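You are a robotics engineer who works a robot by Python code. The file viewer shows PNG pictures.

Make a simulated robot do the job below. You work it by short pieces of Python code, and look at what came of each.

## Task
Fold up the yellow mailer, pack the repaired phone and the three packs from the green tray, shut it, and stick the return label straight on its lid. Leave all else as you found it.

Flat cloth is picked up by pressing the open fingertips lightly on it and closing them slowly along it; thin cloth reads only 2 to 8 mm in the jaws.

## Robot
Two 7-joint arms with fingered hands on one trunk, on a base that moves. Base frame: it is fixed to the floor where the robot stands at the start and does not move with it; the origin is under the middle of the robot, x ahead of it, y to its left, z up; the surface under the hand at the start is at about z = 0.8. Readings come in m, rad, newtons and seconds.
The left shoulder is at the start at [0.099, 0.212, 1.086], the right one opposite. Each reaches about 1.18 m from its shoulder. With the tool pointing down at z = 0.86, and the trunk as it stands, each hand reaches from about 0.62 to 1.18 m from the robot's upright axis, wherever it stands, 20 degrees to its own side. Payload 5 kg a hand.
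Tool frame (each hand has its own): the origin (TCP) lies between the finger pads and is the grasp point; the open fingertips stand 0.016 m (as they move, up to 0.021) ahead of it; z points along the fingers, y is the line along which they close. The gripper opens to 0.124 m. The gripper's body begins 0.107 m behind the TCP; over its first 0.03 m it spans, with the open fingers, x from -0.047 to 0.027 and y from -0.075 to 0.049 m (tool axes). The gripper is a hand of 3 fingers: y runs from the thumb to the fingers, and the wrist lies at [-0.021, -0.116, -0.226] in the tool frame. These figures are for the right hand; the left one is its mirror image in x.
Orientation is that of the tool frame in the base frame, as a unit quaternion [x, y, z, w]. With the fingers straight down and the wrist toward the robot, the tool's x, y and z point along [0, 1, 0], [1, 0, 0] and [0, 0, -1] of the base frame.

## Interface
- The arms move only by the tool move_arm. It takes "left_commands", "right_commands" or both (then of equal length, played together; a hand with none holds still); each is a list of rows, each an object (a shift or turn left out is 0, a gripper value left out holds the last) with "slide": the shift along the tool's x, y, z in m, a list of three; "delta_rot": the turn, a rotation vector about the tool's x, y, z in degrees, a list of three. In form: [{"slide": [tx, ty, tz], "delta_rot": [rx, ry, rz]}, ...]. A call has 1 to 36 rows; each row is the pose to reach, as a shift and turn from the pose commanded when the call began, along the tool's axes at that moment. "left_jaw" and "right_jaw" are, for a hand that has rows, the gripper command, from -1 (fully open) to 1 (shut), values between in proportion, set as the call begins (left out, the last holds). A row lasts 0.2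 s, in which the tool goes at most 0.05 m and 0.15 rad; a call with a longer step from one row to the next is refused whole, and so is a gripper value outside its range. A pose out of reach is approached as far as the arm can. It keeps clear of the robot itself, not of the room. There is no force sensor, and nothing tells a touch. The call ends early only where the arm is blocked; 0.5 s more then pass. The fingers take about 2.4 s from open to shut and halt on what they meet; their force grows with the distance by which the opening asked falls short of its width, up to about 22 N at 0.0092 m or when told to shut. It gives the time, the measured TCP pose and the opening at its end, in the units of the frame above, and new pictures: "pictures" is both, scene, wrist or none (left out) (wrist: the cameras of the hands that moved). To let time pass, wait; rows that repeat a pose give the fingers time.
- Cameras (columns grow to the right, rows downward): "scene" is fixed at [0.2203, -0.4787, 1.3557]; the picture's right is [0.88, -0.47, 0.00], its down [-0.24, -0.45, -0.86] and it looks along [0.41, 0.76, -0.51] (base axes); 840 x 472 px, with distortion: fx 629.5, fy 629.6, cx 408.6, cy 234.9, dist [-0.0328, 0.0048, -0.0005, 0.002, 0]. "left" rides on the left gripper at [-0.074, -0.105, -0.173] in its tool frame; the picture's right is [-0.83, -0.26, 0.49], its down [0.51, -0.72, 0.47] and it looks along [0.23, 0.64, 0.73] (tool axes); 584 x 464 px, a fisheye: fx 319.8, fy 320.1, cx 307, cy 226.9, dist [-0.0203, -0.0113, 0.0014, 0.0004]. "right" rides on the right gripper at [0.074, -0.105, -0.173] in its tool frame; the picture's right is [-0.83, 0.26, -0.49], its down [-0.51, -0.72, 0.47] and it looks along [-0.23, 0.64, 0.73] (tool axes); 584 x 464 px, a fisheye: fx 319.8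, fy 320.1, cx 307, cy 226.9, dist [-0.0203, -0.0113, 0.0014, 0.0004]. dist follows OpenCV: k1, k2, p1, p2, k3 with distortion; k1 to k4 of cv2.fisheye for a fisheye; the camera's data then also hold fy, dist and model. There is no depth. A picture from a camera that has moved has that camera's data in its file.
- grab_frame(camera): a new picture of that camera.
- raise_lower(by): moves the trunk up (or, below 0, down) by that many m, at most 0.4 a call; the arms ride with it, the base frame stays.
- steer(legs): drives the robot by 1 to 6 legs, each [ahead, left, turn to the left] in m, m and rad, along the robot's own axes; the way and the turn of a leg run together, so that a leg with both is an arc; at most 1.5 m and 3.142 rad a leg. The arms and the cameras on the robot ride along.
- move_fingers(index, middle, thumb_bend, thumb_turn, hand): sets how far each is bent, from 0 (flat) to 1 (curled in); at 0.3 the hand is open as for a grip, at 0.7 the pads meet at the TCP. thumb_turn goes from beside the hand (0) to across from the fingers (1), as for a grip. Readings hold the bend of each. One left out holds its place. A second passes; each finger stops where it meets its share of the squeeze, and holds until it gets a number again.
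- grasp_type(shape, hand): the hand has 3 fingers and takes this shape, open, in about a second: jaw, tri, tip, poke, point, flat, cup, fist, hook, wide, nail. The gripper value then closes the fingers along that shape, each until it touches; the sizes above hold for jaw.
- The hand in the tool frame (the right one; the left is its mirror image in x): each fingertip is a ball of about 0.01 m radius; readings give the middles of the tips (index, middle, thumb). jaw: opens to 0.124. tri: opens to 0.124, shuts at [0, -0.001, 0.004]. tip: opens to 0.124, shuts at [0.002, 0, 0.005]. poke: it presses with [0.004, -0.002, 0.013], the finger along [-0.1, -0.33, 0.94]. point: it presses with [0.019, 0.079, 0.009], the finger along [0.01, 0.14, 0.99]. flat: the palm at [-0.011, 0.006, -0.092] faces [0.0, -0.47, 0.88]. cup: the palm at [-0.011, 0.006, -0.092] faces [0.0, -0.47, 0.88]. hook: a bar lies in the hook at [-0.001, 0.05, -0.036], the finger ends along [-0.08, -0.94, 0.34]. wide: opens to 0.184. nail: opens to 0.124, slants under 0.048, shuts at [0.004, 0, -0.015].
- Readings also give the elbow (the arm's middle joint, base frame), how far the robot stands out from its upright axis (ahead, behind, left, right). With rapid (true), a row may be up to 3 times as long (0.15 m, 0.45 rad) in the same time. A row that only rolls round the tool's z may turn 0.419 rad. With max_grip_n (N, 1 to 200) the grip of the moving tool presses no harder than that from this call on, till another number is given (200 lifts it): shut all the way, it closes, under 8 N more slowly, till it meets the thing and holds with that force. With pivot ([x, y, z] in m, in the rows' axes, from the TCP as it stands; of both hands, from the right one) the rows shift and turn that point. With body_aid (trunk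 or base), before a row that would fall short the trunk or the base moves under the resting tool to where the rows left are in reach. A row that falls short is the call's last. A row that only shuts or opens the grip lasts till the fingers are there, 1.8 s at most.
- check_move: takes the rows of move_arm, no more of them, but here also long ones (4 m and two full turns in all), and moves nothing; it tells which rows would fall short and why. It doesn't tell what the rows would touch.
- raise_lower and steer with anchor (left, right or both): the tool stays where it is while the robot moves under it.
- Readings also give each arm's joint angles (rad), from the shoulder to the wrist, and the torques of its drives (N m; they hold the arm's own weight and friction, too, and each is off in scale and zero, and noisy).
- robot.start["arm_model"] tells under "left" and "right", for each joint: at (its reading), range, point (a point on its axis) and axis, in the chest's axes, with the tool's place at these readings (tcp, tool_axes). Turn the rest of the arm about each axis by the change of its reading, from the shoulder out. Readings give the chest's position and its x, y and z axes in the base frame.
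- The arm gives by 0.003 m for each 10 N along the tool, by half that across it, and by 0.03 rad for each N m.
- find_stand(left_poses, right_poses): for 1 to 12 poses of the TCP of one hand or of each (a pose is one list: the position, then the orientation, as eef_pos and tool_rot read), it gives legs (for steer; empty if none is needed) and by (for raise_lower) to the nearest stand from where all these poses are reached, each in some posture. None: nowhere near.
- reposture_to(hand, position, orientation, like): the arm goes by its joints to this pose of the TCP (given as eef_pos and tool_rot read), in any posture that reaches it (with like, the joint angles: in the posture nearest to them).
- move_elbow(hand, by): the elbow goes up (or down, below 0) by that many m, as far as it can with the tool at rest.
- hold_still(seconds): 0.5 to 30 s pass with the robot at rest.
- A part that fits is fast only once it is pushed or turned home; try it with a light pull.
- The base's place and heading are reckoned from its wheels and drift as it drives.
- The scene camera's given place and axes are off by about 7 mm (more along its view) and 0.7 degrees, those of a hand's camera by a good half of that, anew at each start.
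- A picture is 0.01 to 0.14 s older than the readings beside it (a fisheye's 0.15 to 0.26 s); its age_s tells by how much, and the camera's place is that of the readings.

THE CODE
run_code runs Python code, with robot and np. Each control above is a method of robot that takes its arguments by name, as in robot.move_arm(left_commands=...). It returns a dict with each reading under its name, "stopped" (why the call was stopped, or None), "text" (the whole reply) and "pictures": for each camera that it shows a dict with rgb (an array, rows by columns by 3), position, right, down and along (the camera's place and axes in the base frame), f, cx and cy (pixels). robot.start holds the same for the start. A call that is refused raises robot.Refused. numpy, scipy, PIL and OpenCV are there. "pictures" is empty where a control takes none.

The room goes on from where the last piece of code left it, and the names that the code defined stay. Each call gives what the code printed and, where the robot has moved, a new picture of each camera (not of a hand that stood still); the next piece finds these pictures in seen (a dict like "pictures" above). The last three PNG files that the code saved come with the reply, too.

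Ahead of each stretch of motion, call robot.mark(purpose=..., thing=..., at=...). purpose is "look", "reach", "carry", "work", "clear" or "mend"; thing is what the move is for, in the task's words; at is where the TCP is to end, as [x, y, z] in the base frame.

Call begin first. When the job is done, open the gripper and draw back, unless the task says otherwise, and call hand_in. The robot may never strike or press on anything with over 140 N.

Request:
begin()

```text
The code runs in /workdir/runs/start0.
clock: 0.0
left_eef_pos: [0.5785, 0.4424, 1.0489]
left_tool_rot: [0.707, 0.707, -0.001, -0.001]
left_finger_gap: 0.1237
left_shape: jaw
left_bend: [0.3, 0.3, 0.3, 0.97]
left_fingertips: [[-0.0086, 0.0709, 0.0041], [0.0163, 0.0712, 0.0055], [0.0002, -0.0723, 0.0019]]
left_joint angles: [1.007, 1.463, 0.168, 2.204, 1.426, -1.55, 0.613]
left_joint torques: [10.15, 26.75, 25.84, -2.3, -0.42, 1.02, 0.19]
left_elbow: [0.1488, 0.6891, 1.057]
right_eef_pos: [0.6999, -0.0497, 1.0769]
right_tool_rot: [0.707, 0.707, 0.0, 0.0]
right_finger_gap: 0.1237
right_shape: jaw
right_bend: [0.3, 0.3, 0.3, 0.97]
right_fingertips: [[0.0085, 0.0714, 0.004], [-0.016, 0.0716, 0.0059], [0.0, -0.0723, 0.0012]]
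right_joint angles: [2.053, 0.522, -0.88, 2.025, 1.011, -2.011, 1.131]
right_joint torques: [39.39, 4.26, 12.91, -2.14, -0.81, 0.39, -0.14]
right_elbow: [0.5264, -0.429, 1.0464]
trunk travel left (down, up): [-0.275, 0.288]
robot x, y, heading: [0.0016, -0.0042, 0.0]
stands out: [0.796, 0.297, 0.773, 0.518]
chest position: [0.0829, 0.0005, 1.0984]
chest axes: [[0.8074, 0.0, -0.59], [0.0, 1.0, 0.0], [0.59, 0.0, 0.8074]]
at 0 s; pictures: scene, right, left
```

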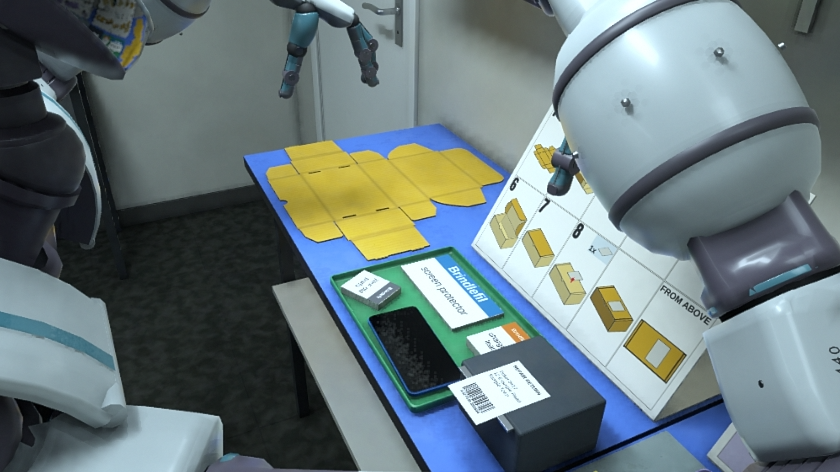

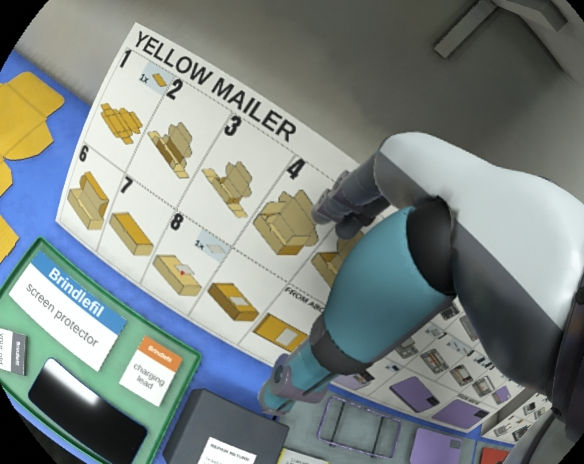

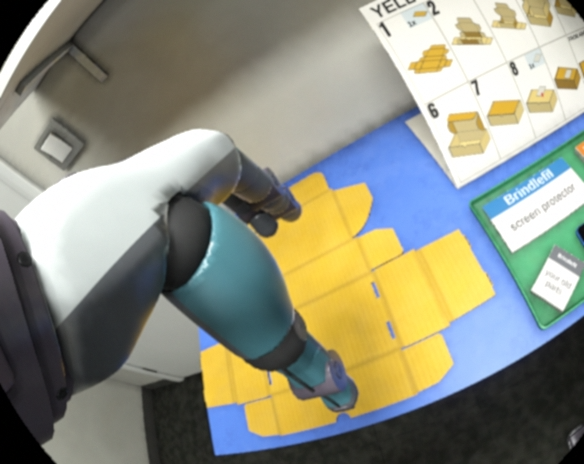

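```python
import cv2, numpy as np, os
from PIL import Image
print(robot.start.keys())
for k,p in robot.start['pictures'].items():
    print(k,{a:(b if a!='rgb' else b.shape) for a,b in p.items()})
print(robot.start['arm_model'])
def save(name,rgb,crop=None,s=1):
    im=rgb
    if crop: im=im[crop[1]:crop[3],crop[0]:crop[2]]
    im=cv2.resize(im,None,fx=s,fy=s,interpolation=cv2.INTER_CUBIC)
    Image.fromarray(im).save(name)
P=robot.start['pictures']
save('a.png',P['right']['rgb'],(40,10,400,380),4)
save('b.png',P['scene']['rgb'],(230,110,530,290),5)
save('c.png',P['scene']['rgb'],(310,90,760,472),3)
```

```text
dict_keys(['stopped', 'text', 'clock', 'left_eef_pos', 'left_tool_rot', 'left_finger_gap', 'left_shape', 'left_bend', 'left_fingertips', 'left_joint angles', 'left_joint torques', 'left_elbow', 'right_eef_pos', 'right_tool_rot', 'right_finger_gap', 'right_shape', 'right_bend', 'right_fingertips', 'right_joint angles', 'right_joint torques', 'right_elbow', 'trunk travel left (down, up)', 'robot x, y, heading', 'stands out', 'chest position', 'chest axes', 'pictures', 'arm_model'])
scene {'position': array([ 0.2203, -0.4787,  1.3557]), 'right': array([ 0.8803, -0.4745,  0.    ]), 'down': array([-0.2425, -0.4499, -0.8595]), 'along': array([ 0.4079,  0.7566, -0.5111]), 'f': 629.5, 'cx': 408.6, 'cy': 234.9, 'fy': 629.6, 'dist': array([-0.0328,  0.0048, -0.0005,  0.002 ,  0.    ]), 'model': 'radial', 'age_s': 0.056, 'rgb': (472, 840, 3)}
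right {'position': array([0.5958, 0.0242, 1.2516]), 'right': array([ 0.2615, -0.831 ,  0.4909]), 'down': array([-0.7228, -0.5056, -0.471 ]), 'along': array([ 0.6397, -0.2317, -0.7329]), 'f': 319.8, 'cx': 307.0, 'cy': 226.9, 'fy': 320.1, 'dist': array([-0.0203, -0.0113,  0.0014,  0.0004]), 'model': 'fisheye', 'age_s': 0.238, 'rgb': (464, 584, 3)}
left {'position': array([0.4731, 0.3687, 1.2211]), 'right': array([-0.261 , -0.8301, -0.4928]), 'down': array([-0.7215,  0.5068, -0.4717]), 'along': array([ 0.6414,  0.2325, -0.7312]), 'f': 319.8, 'cx': 307.0, 'cy': 226.9, 'fy': 320.1, 'dist': array([-0.0203, -0.0113,  0.0014,  0.0004]), 'model': 'fisheye', 'age_s': 0.184, 'rgb': (464, 584, 3)}
{'left': {'at': [1.00671, 1.46311, 0.16842, 2.20435, 1.42611, -1.54915, 0.61174], 'range': [[-1.15192, 2.96706], [-0.40143, 2.56563], [-2.56563, 2.56563], [0.03491, 2.51327], [-2.86234, 2.86234], [-2.00713, 2.00713], [-3.00197, 3.00197]], 'point': [[0.02, 0.1279, 0.0], [0.02, 0.2117, 0.0], [0.033, 0.3544, -0.0082], [0.0773, 0.688, 0.0056], [0.1245, 0.636, 0.1334], [0.2019, 0.4637, 0.3668], [0.2545, 0.4637, 0.3509]], 'axis': [[0.0, -1.0, 0.0], [0.5346, 0.0, 0.8451], [-0.0908, -0.9942, 0.0575], [0.9179, -0.106, -0.3824], [-0.2575, 0.574, -0.7773], [-0.1664, -0.8187, -0.5495], [-0.9572, 0.0002, 0.2895]], 'slides': [False, False, False, False, False, False, False], 'tcp': [0.4284, 0.4423, 0.2531], 'tool_axes': [[0.0001, 1.0, -0.0002], [0.8073, 0.0, 0.5902], [0.5902, -0.0002, -0.8073]]}, 'right': {'at': [2.05181, 0.52255, -0.8793, 2.02371, 1.00985, -2.0101, 1.13028], 'range': [[-1.15192, 2.96706], [-0.40143, 2.56563], [-2.56563, 2.56563], [0.03491, 2.51327], [-2.86234, 2.86234], [-2.00713, 2.00713], [-3.00197, 3.00197]], 'point': [[0.02, -0.128, 0.0], [0.02, -0.2117, 0.0], [0.1302, -0.2834, 0.0575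], [0.3891, -0.4265, 0.2185], [0.373, -0.3165, 0.3128], [0.2844, -0.0707, 0.4608], [0.337, -0.0707, 0.4448]], 'axis': [[0.0, -1.0, 0.0], [0.4627, 0.0, -0.8865], [0.7682, -0.4991, 0.401], [-0.6386, -0.5526, 0.5356], [-0.295, 0.8186, 0.4928], [0.2621, -0.4266, 0.8656], [0.9571, 0.0, -0.2898]], 'slides': [False, False, False, False, False, False, False], 'tcp': [0.5109, -0.0493, 0.347], 'tool_axes': [[0.0001, 1.0, 0.0002], [0.8074, -0.0002, 0.5899], [0.5899, 0.0001, -0.8074]]}}
at 0 s; pictures: a.png, b.png, c.png
```

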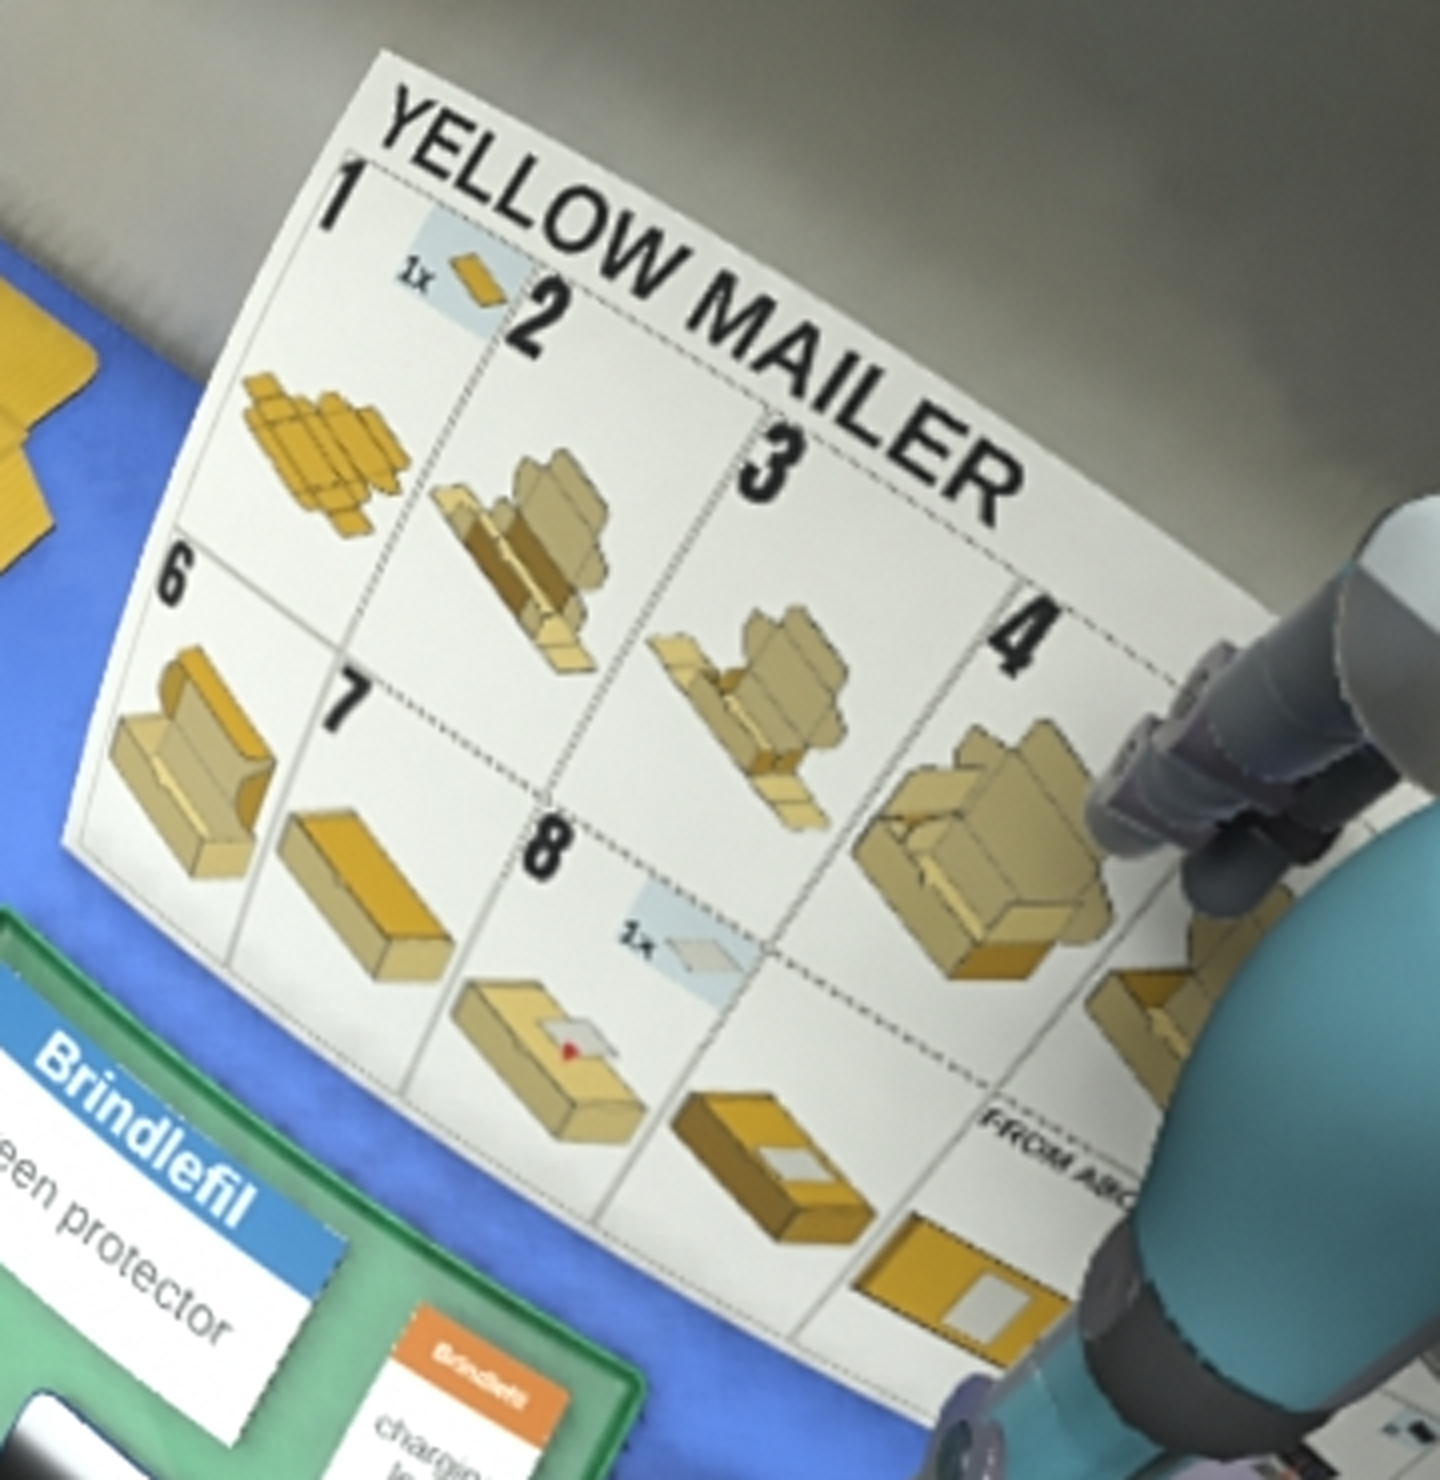

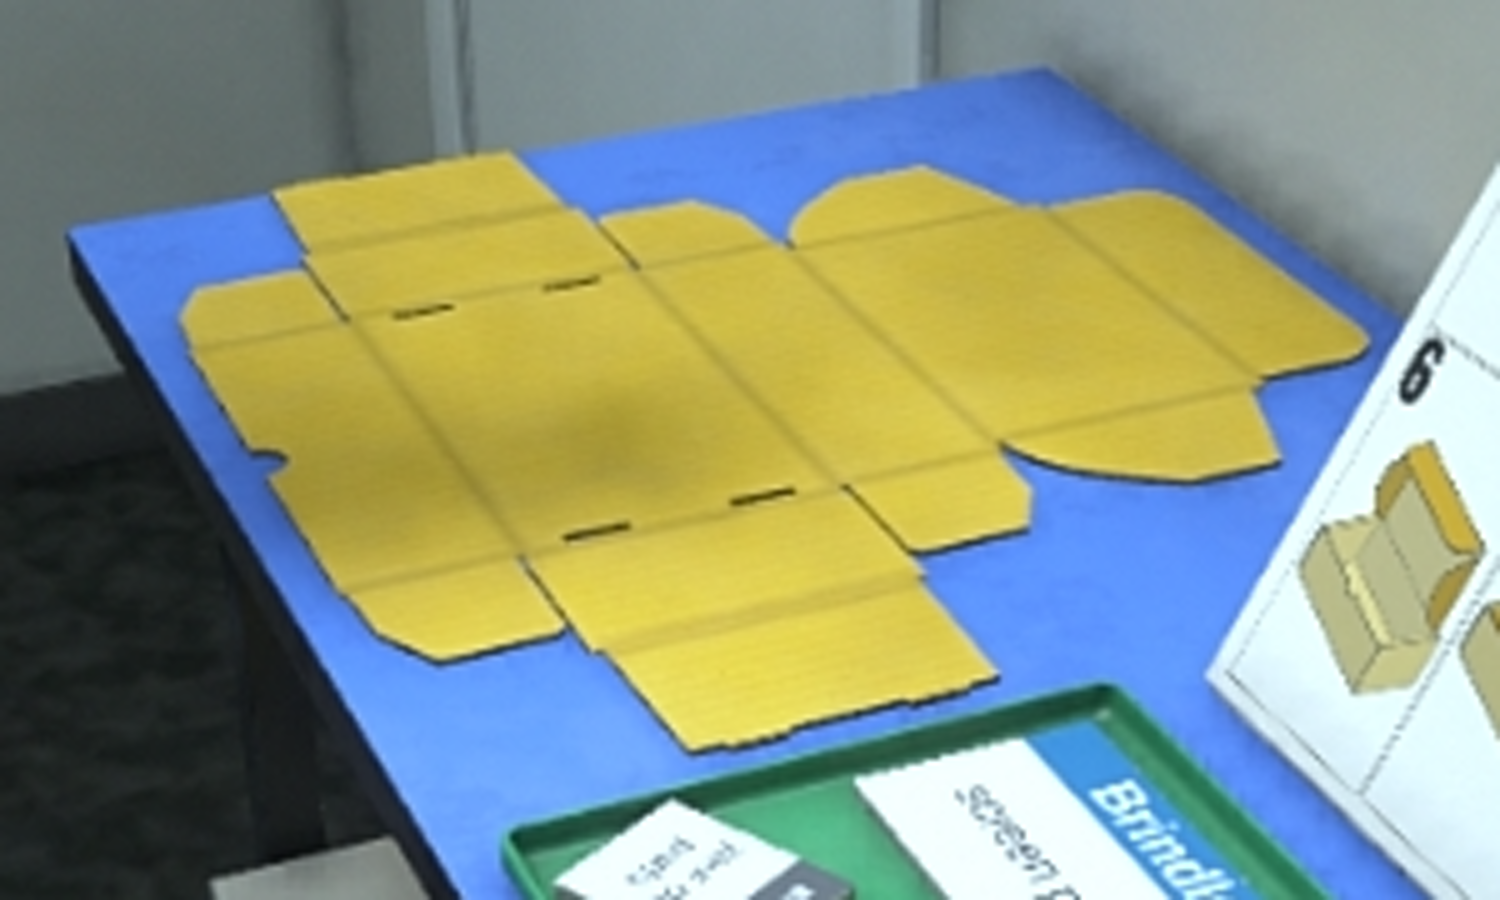

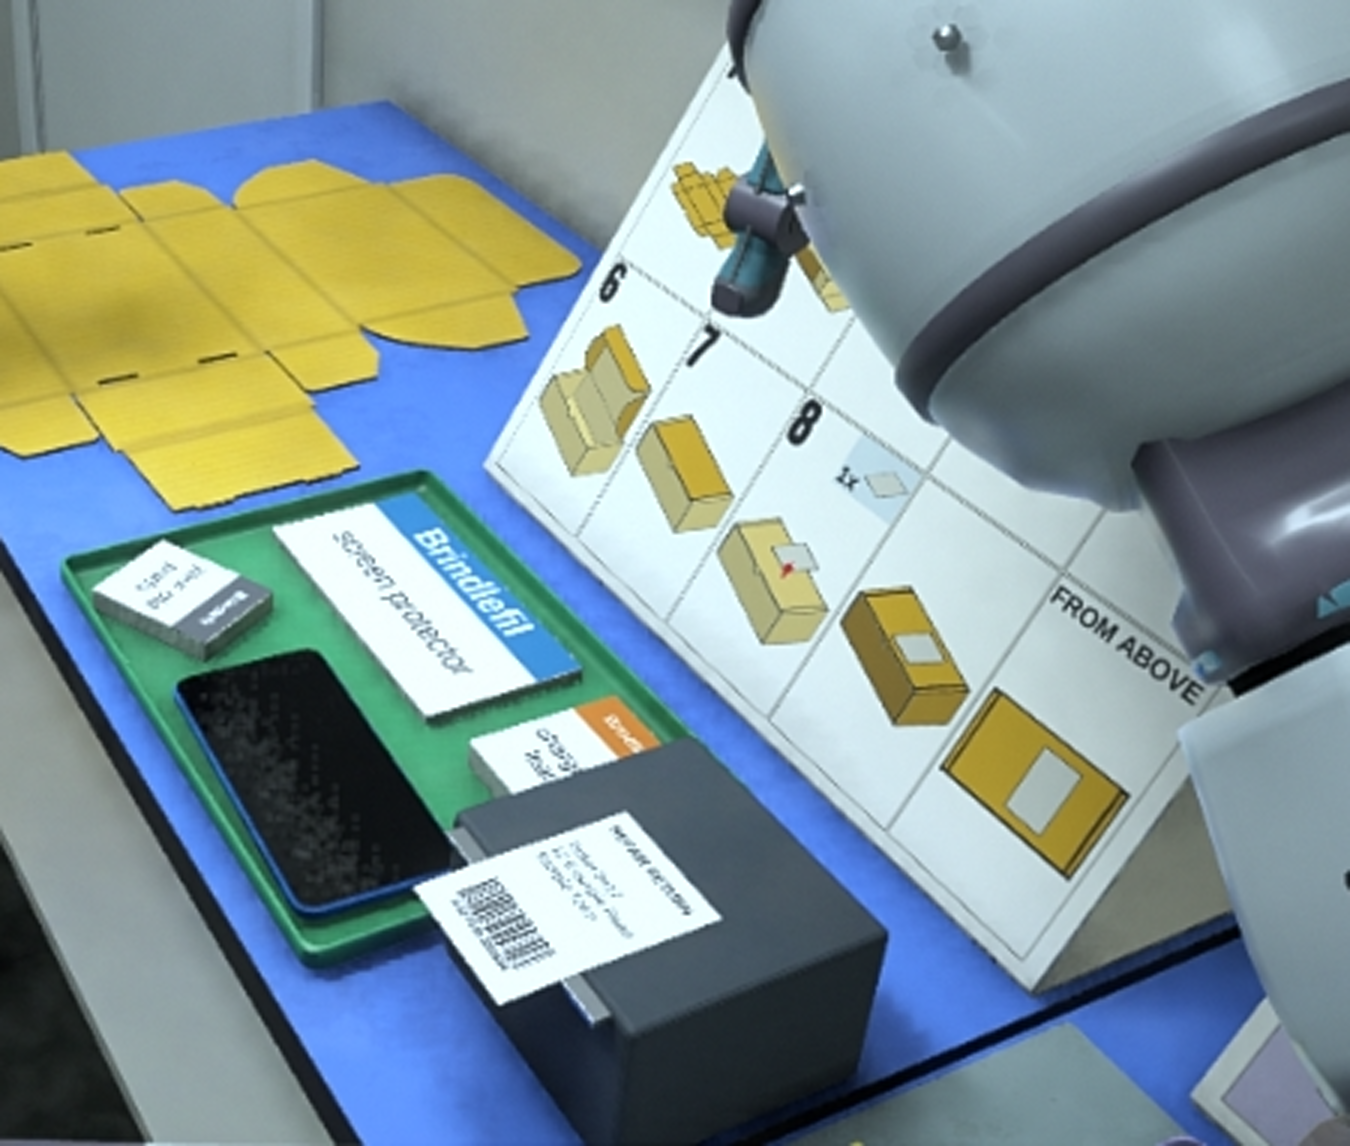

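```python
from scipy.spatial.transform import Rotation as Rot
def camR(p): return np.array([p['right'],p['down'],p['along']],float)
def Kof(p): return np.array([[p['f'],0,p['cx']],[0,p['fy'],p['cy']],[0,0,1.]])
def proj(p,X):
    X=np.atleast_2d(np.array(X,float)); c=(X-p['position'])@camR(p).T
    d=np.array(p['dist'],float)
    if p['model']=='fisheye':
        r=np.hypot(c[:,0],c[:,1]); th=np.arctan2(r,c[:,2])
        td=th*(1+d[0]*th**2+d[1]*th**4+d[2]*th**6+d[3]*th**8)
        s=td/np.maximum(r,1e-9)
        return np.c_[p['f']*c[:,0]*s+p['cx'],p['fy']*c[:,1]*s+p['cy']]
    x=c[:,0]/c[:,2];y=c[:,1]/c[:,2];r2=x*x+y*y
    k=1+d[0]*r2+d[1]*r2*r2+d[4]*r2**3
    xd=x*k+2*d[2]*x*y+d[3]*(r2+2*x*x); yd=y*k+d[2]*(r2+2*y*y)+2*d[3]*x*y
    return np.c_[p['f']*xd+p['cx'],p['fy']*yd+p['cy']]
def ray(p,uv):
    uv=np.array(uv,float).reshape(-1,1,2)
    d=np.array(p['dist'],float)
    if p['model']=='fisheye':
        q=(uv[:,0]-[p['cx'],p['cy']])/[p['f'],p['fy']]
        td=np.hypot(*q.T); th=td.copy()
        for _ in range(20): th=td/(1+d[0]*th**2+d[1]*th**4+d[2]*th**6+d[3]*th**8)
        v=np.c_[q/np.maximum(td,1e-9)[:,None]*np.sin(th)[:,None],np.cos(th)]
    else:
        n=cv2.undistortPoints(uv,Kof(p),d)[:,0]; v=np.c_[n,np.ones(len(n))]
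    v=v@camR(p); return v/np.linalg.norm(v,axis=1)[:,None]
def onz(p,uv,z):
    v=ray(p,uv); t=(z-p['position'][2])/v[:,2]; return p['position']+v*t[:,None]
def tri(*obs):
    A=np.zeros((3,3));b=np.zeros(3)
    for p,uv in obs:
        v=ray(p,uv)[0];M=np.eye(3)-np.outer(v,v);A+=M;b+=M@p['position']
    X=np.linalg.solve(A,b)
    return X,[np.round(proj(p,X)[0]-uv,1) for p,uv in obs]
def top(p,z,xr,yr,res=0.0005,grid=0.05,name=None):
    xs=np.arange(xr[1],xr[0],-res);ys=np.arange(yr[1],yr[0],-res)
    X,Y=np.meshgrid(xs,ys,indexing='ij')
    uv=proj(p,np.c_[X.ravel(),Y.ravel(),np.full(X.size,z)]).astype(np.float32).reshape(*X.shape,2)
    im=cv2.remap(p['rgb'],uv[...,0],uv[...,1],cv2.INTER_CUBIC)
    if grid:
        for x in np.arange(np.ceil(xr[0]/grid)*grid,xr[1],grid):
            r=int(round((xr[1]-x)/res)); o=im.copy(); cv2.line(o,(0,r),(im.shape[1],r),(255,0,0),1); im=cv2.addWeighted(o,.4,im,.6,0); cv2.putText(im,'%.2f'%x,(2,r-2),0,0.45,(255,0,0),1)
        for y in np.arange(np.ceil(yr[0]/grid)*grid,yr[1],grid):
            c=int(round((yr[1]-y)/res)); o=im.copy(); cv2.line(o,(c,0),(c,im.shape[0]),(255,0,0),1); im=cv2.addWeighted(o,.4,im,.6,0); cv2.putText(im,'%.2f'%y,(c+2,12),0,0.45,(255,0,0),1)
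    if name: Image.fromarray(im).save(name)
    return im
np.set_printoptions(precision=4,suppress=True,linewidth=150)
top(P['scene'],0.8,(0.35,1.0),(-0.35,0.75),0.0007,name='a.png')
top(P['left'],0.8,(0.35,1.0),(-0.35,0.75),0.0007,name='b.png')
top(P['right'],0.8,(0.35,1.0),(-0.6,0.5),0.0007,name='c.png')
```

```text
at 0 s; pictures: a.png, b.png, c.png
```

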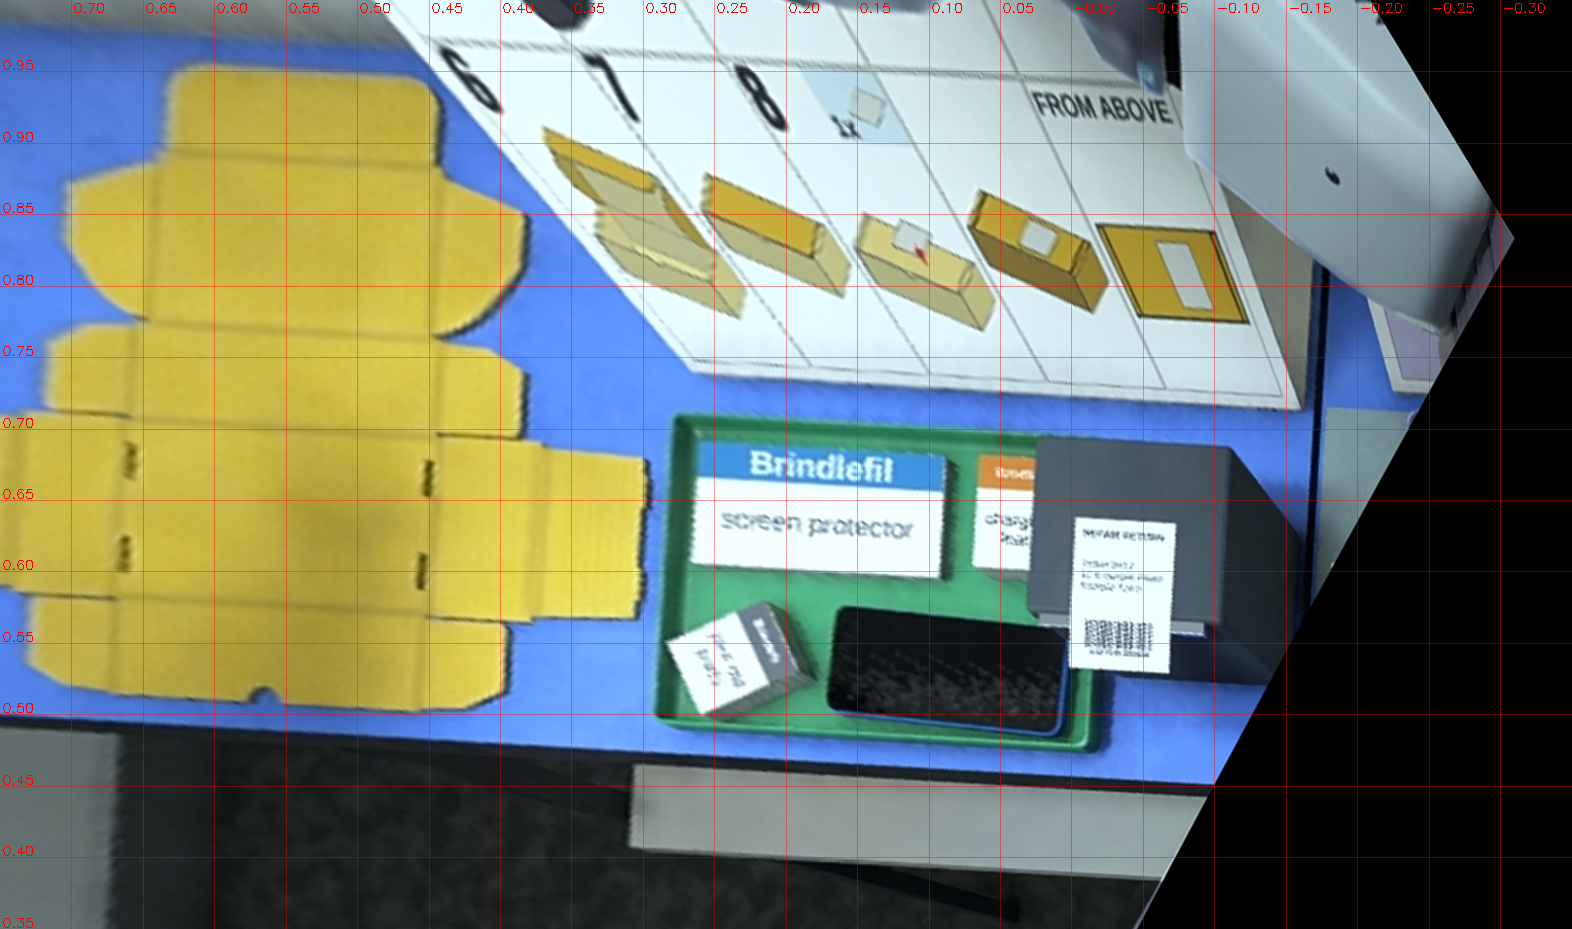

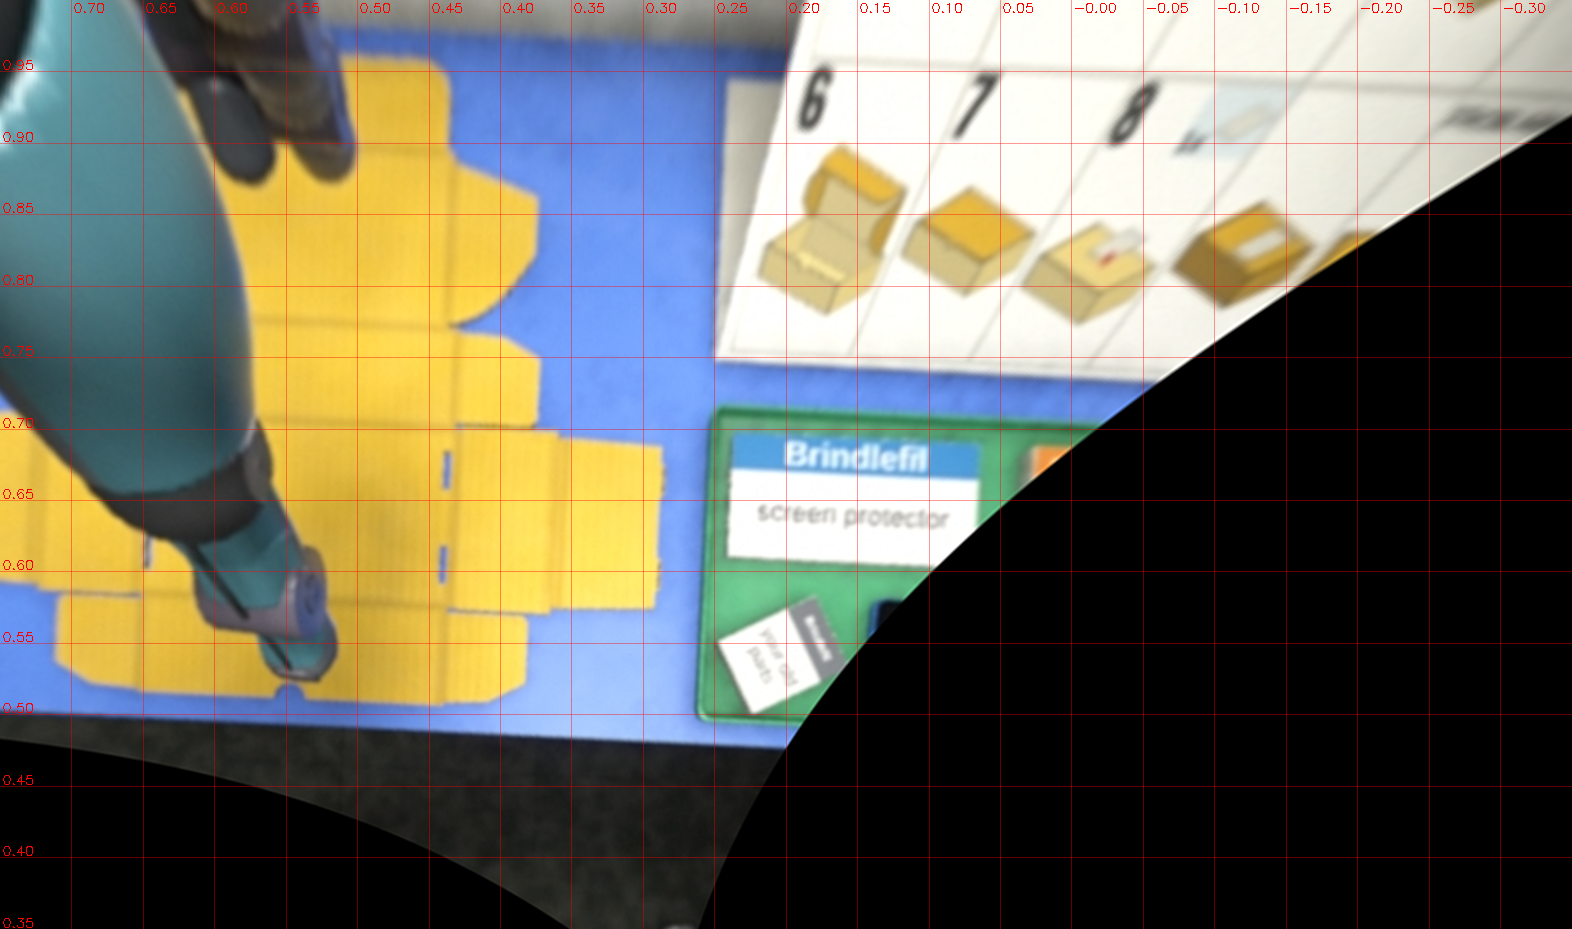

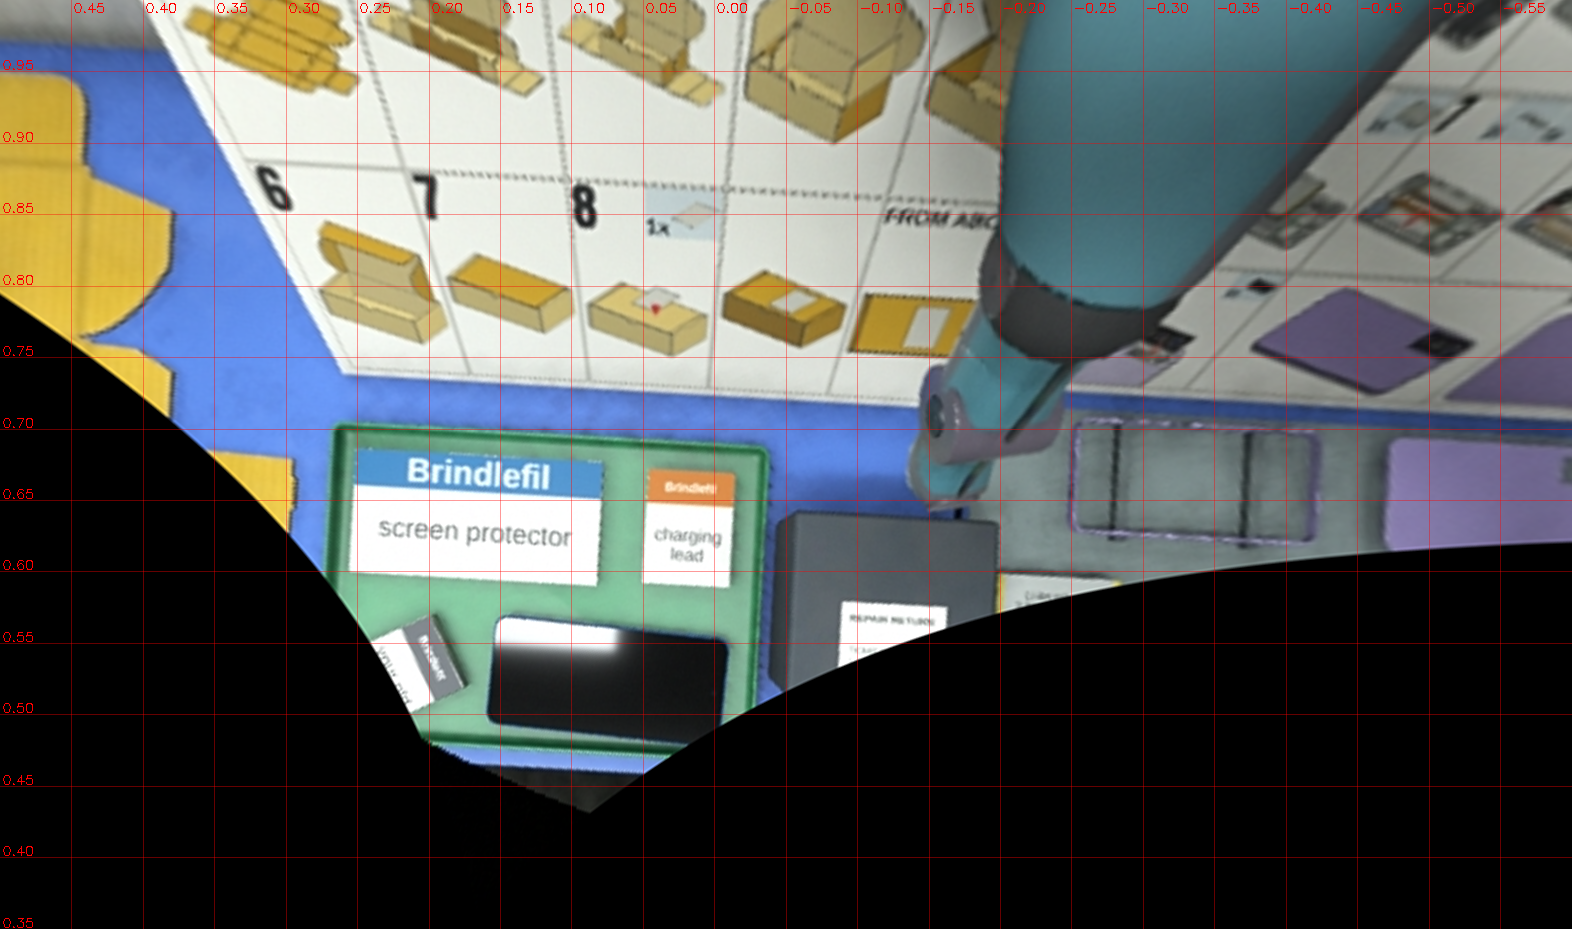

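```python
def grab(cam,n=6):
    ps=[robot.grab_frame(camera=cam)['pictures'][cam] for _ in range(n)]
    p=dict(ps[-1]); p['rgb']=np.mean([q['rgb'].astype(float) for q in ps],0).round().astype(np.uint8); return p
r=robot.grab_frame(camera='scene'); print(r.keys(), r['text'])
S0=grab('scene');L0=grab('left');R0=grab('right')
save('a.png',S0['rgb'],(250,0,410,110),8)
save('b.png',L0['rgb'],(180,150,520,464),4)
save('c.png',S0['rgb'],(235,130,515,270),6)
```

```text
dict_keys(['stopped', 'text', 'taken', 'pictures']) taken
at 0 s; pictures: a.png, b.png, c.png
```

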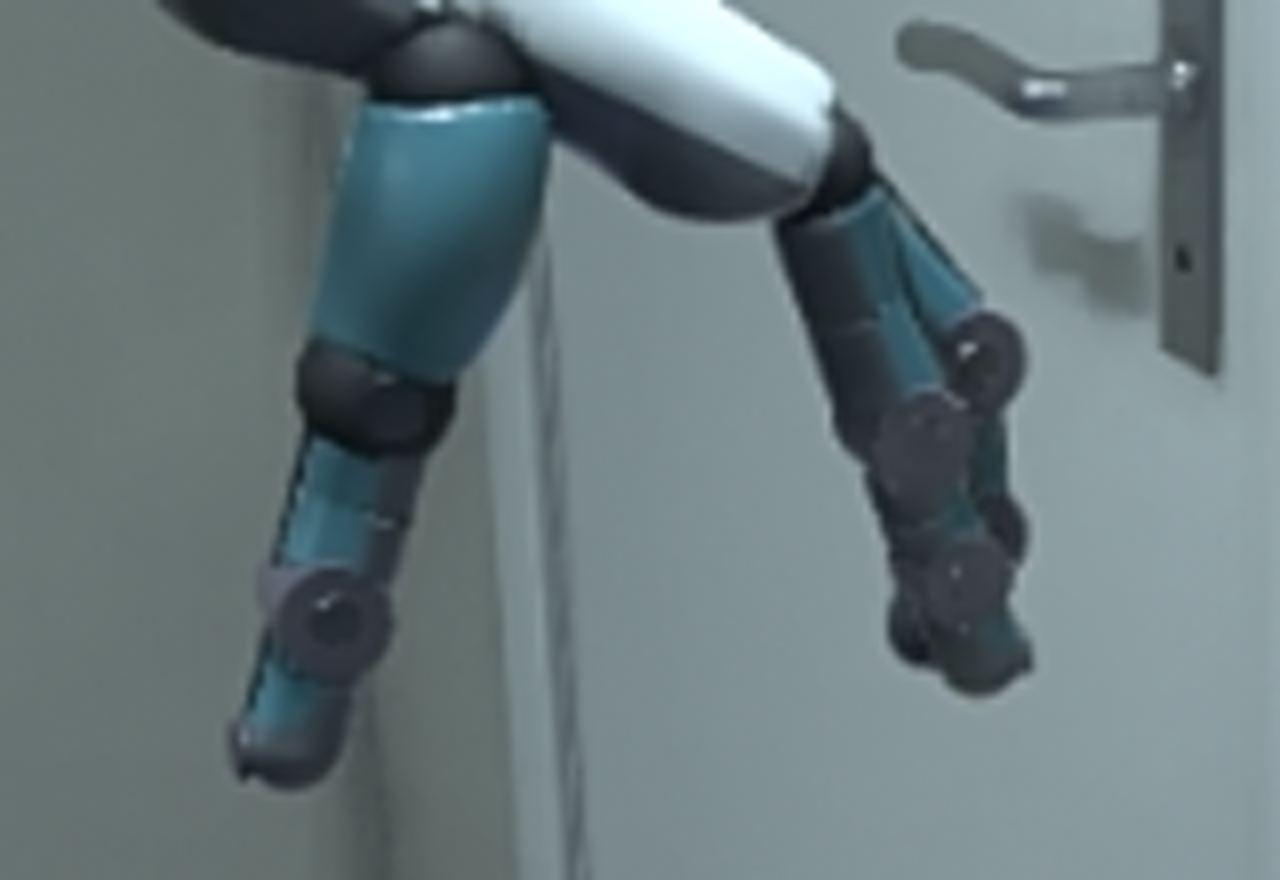

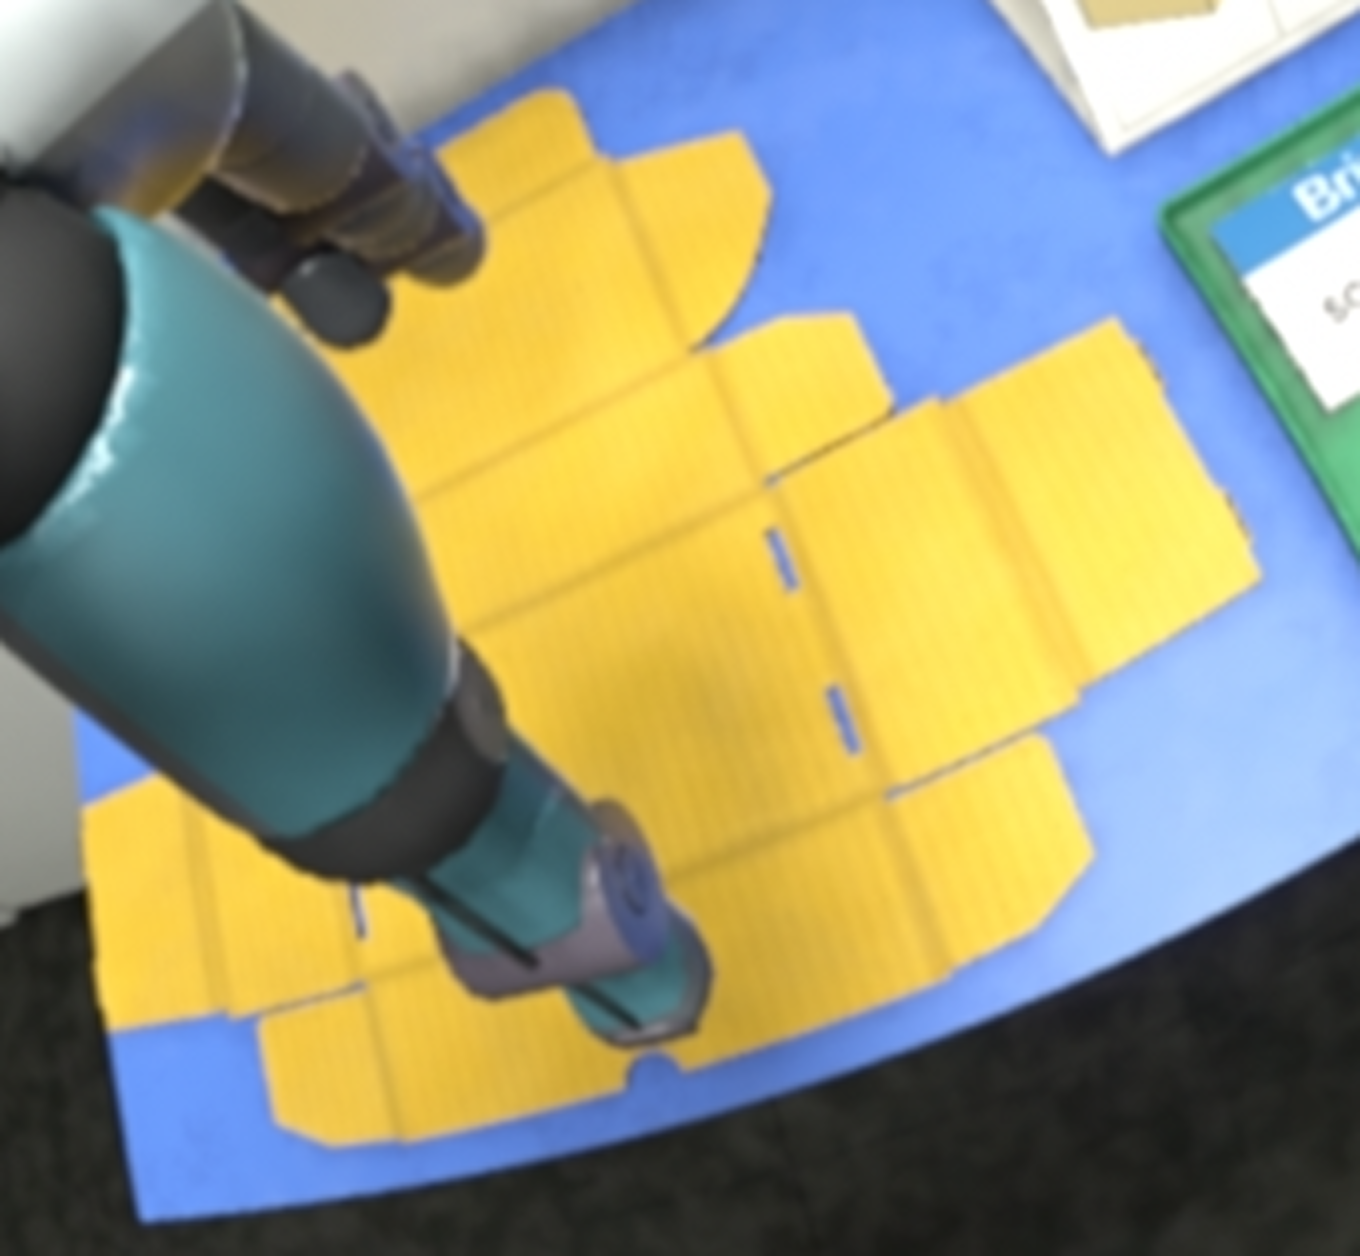

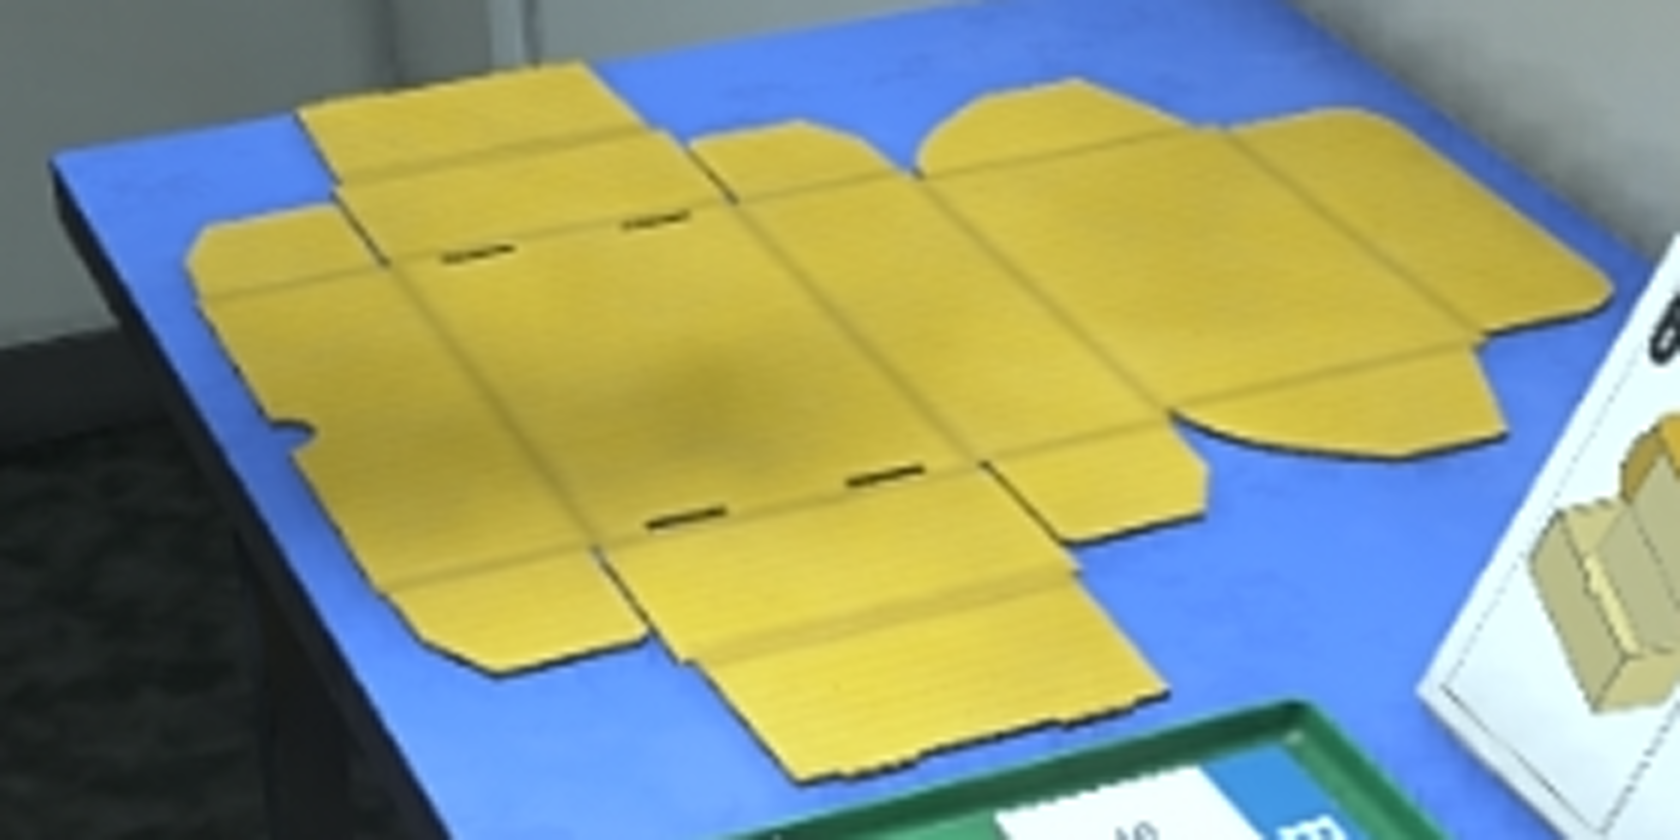

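```python
def uc(o,s): return lambda u,v:(o[0]+(u+.5)/s-.5,o[1]+(v+.5)/s-.5)
sc=uc((235,130),6);lc=uc((180,150),4)
pts={'baseFR':((597,548),(888,797)),'baseBR':((982,463),(770,484)),'baseFL':((388,265),(362,987)),
'RinF':((797,781),(1263,577)),'RinB':((1168,690),(1116,316)),'RoutF':((681,662),(1081,698)),'RoutB':((1081,571),(938,396)),
'earFR0':((650,634),(1042,733)),'earFR1':((497,674),(1095,855)),'earBR0':((1066,541),(893,402)),'earBR1':((1205,513),(851,313)),
'wingR1':((1506,432),(741,130)),'wingR0':((1400,457),(772,190)),'lidhR':((1172,410),(695,349)),'tuckhR':((1482,337),(612,159)),
'tableFL':((50,160),(141,1222)),'LinF':((297,108),(108,1032)),'LinB':((583,60),(82,806)),'notchR':((292,455),(683,1070)),'notchL':((269,421),(627,1088)),
'fwR':((383,595),(950,972)),'fwL':((199,300),(402,1140)),'card':((1417,690),(1115,156)),'LoutF':((333,190),(230,1020)),'earFL0':((340,203),(258,1022)),'earFL1':((208,224),(275,1120))}
for k,(a,b) in pts.items():
    X,e=tri((S0,sc(*a)),(L0,lc(*b))); print(k,X,e)
```

```text
baseFR [0.5671 0.4358 0.809 ] [array([ 1.8, -0.5]), array([0.4, 2.4])]
baseBR [0.6913 0.4287 0.8102] [array([ 1.7, -1. ]), array([0.7, 2.3])]
baseFL [0.5776 0.6467 0.8107] [array([ 1.3, -0.2]), array([0.1, 1.6])]
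RinF [0.5676 0.2951 0.8084] [array([ 2.8, -1.1]), array([0.9, 3.5])]
RinB [0.6777 0.2893 0.8087] [array([ 2.3, -1.5]), array([1.1, 3. ])]
RoutF [0.5648 0.366  0.8082] [array([ 2.6, -0.9]), array([0.7, 3.4])]
RoutB [0.6886 0.3598 0.8079] [array([ 2. , -1.3]), array([0.9, 2.7])]
earFR0 [0.5615 0.382  0.8095] [array([ 2.1, -0.7]), array([0.6, 2.8])]
earFR1 [0.5165 0.3835 0.8082] [array([ 2.6, -0.5]), array([0.5, 3.3])]
earBR0 [0.6933 0.3754 0.8099] [array([ 2.6, -1.7]), array([1.2, 3.5])]
earBR1 [0.738  0.3725 0.8086] [array([ 1.9, -1.4]), array([1. , 2.6])]
wingR1 [0.8468 0.373  0.8094] [array([ 1.7, -1.7]), array([1.1, 2.3])]
wingR0 [0.8091 0.3749 0.8092] [array([ 1.9, -1.7]), array([1.1, 2.5])]
lidhR [0.7606 0.4328 0.8099] [array([ 1.5, -1.2]), array([0.8, 2.1])]
tuckhR [0.8744 0.4294 0.8102] [array([ 1. , -1.1]), array([0.7, 1.4])]
tableFL [0.502  0.7948 0.8073] [array([1.3, 0.2]), array([-0.3,  1.3])]
LinF [0.5918 0.7843 0.8139] [array([ 1.1, -0.1]), array([-0. ,  1.1])]
LinB [0.7025 0.7785 0.8139] [array([ 1. , -0.4]), array([0.2, 1.2])]
notchR [0.507  0.534  0.8086] [array([ 2.1, -0.2]), array([0.1, 2.7])]
notchL [0.5069 0.5543 0.811 ] [array([ 2.3, -0.1]), array([0. , 2.8])]
fwR [0.5031 0.4396 0.8084] [array([ 2.5, -0.4]), array([0.3, 3.2])]
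fwL [0.5128 0.6463 0.8122] [array([ 1.9, -0. ]), array([-0.1,  2.3])]
card [0.7347 0.2529 0.8116] [array([ 1.8, -1.4]), array([0.9, 2.2])]
LoutF [0.5817 0.7152 0.8105] [array([ 1.2, -0.1]), array([-0. ,  1.4])]
earFL0 [0.5777 0.6987 0.8127] [array([ 0.8, -0.1]), array([-0. ,  0.8])]
earFL1 [0.5335 0.7022 0.8128] [array([ 1.8, -0. ]), array([-0.2,  2.1])]
at 0 s; pictures: none, as the robot has not moved
```

```python
import time
for n,uv in dict(pole=(122,278),skirt1=(125,224),skirt2=(245,203),leg=(303,415)).items(): print(n,onz(S0,uv,0.0))
g=lambda im:(255*(im/255.)**0.5).astype(np.uint8)
save('a.png',g(S0['rgb']),None,2)
save('b.png',g(L0['rgb']),None,2.5)
save('c.png',g(R0['rgb']),None,2.5)
# card corners
print(tri((R0,(136,22.5)),(L0,(360,10))))
print(tri((R0,(56,221)),(L0,(458.5,188.5)),(S0,sc(1417,690))))
```

```text
pole [[0.188  1.7635 0.    ]]
skirt1 [[0.2525 2.1994 0.    ]]
skirt2 [[0.773 2.141 0.   ]]
leg [[0.5594 0.7862 0.    ]]
(array([0.8871, 0.2445, 1.0678]), [array([-0. ,  0.1]), array([-0.1, -0. ])])
(array([0.735 , 0.2524, 0.8115]), [array([-0.4, -0. ]), array([0.9, 2.1]), array([ 2.1, -1.2])])
at 0 s; pictures: a.png, b.png, c.png
```

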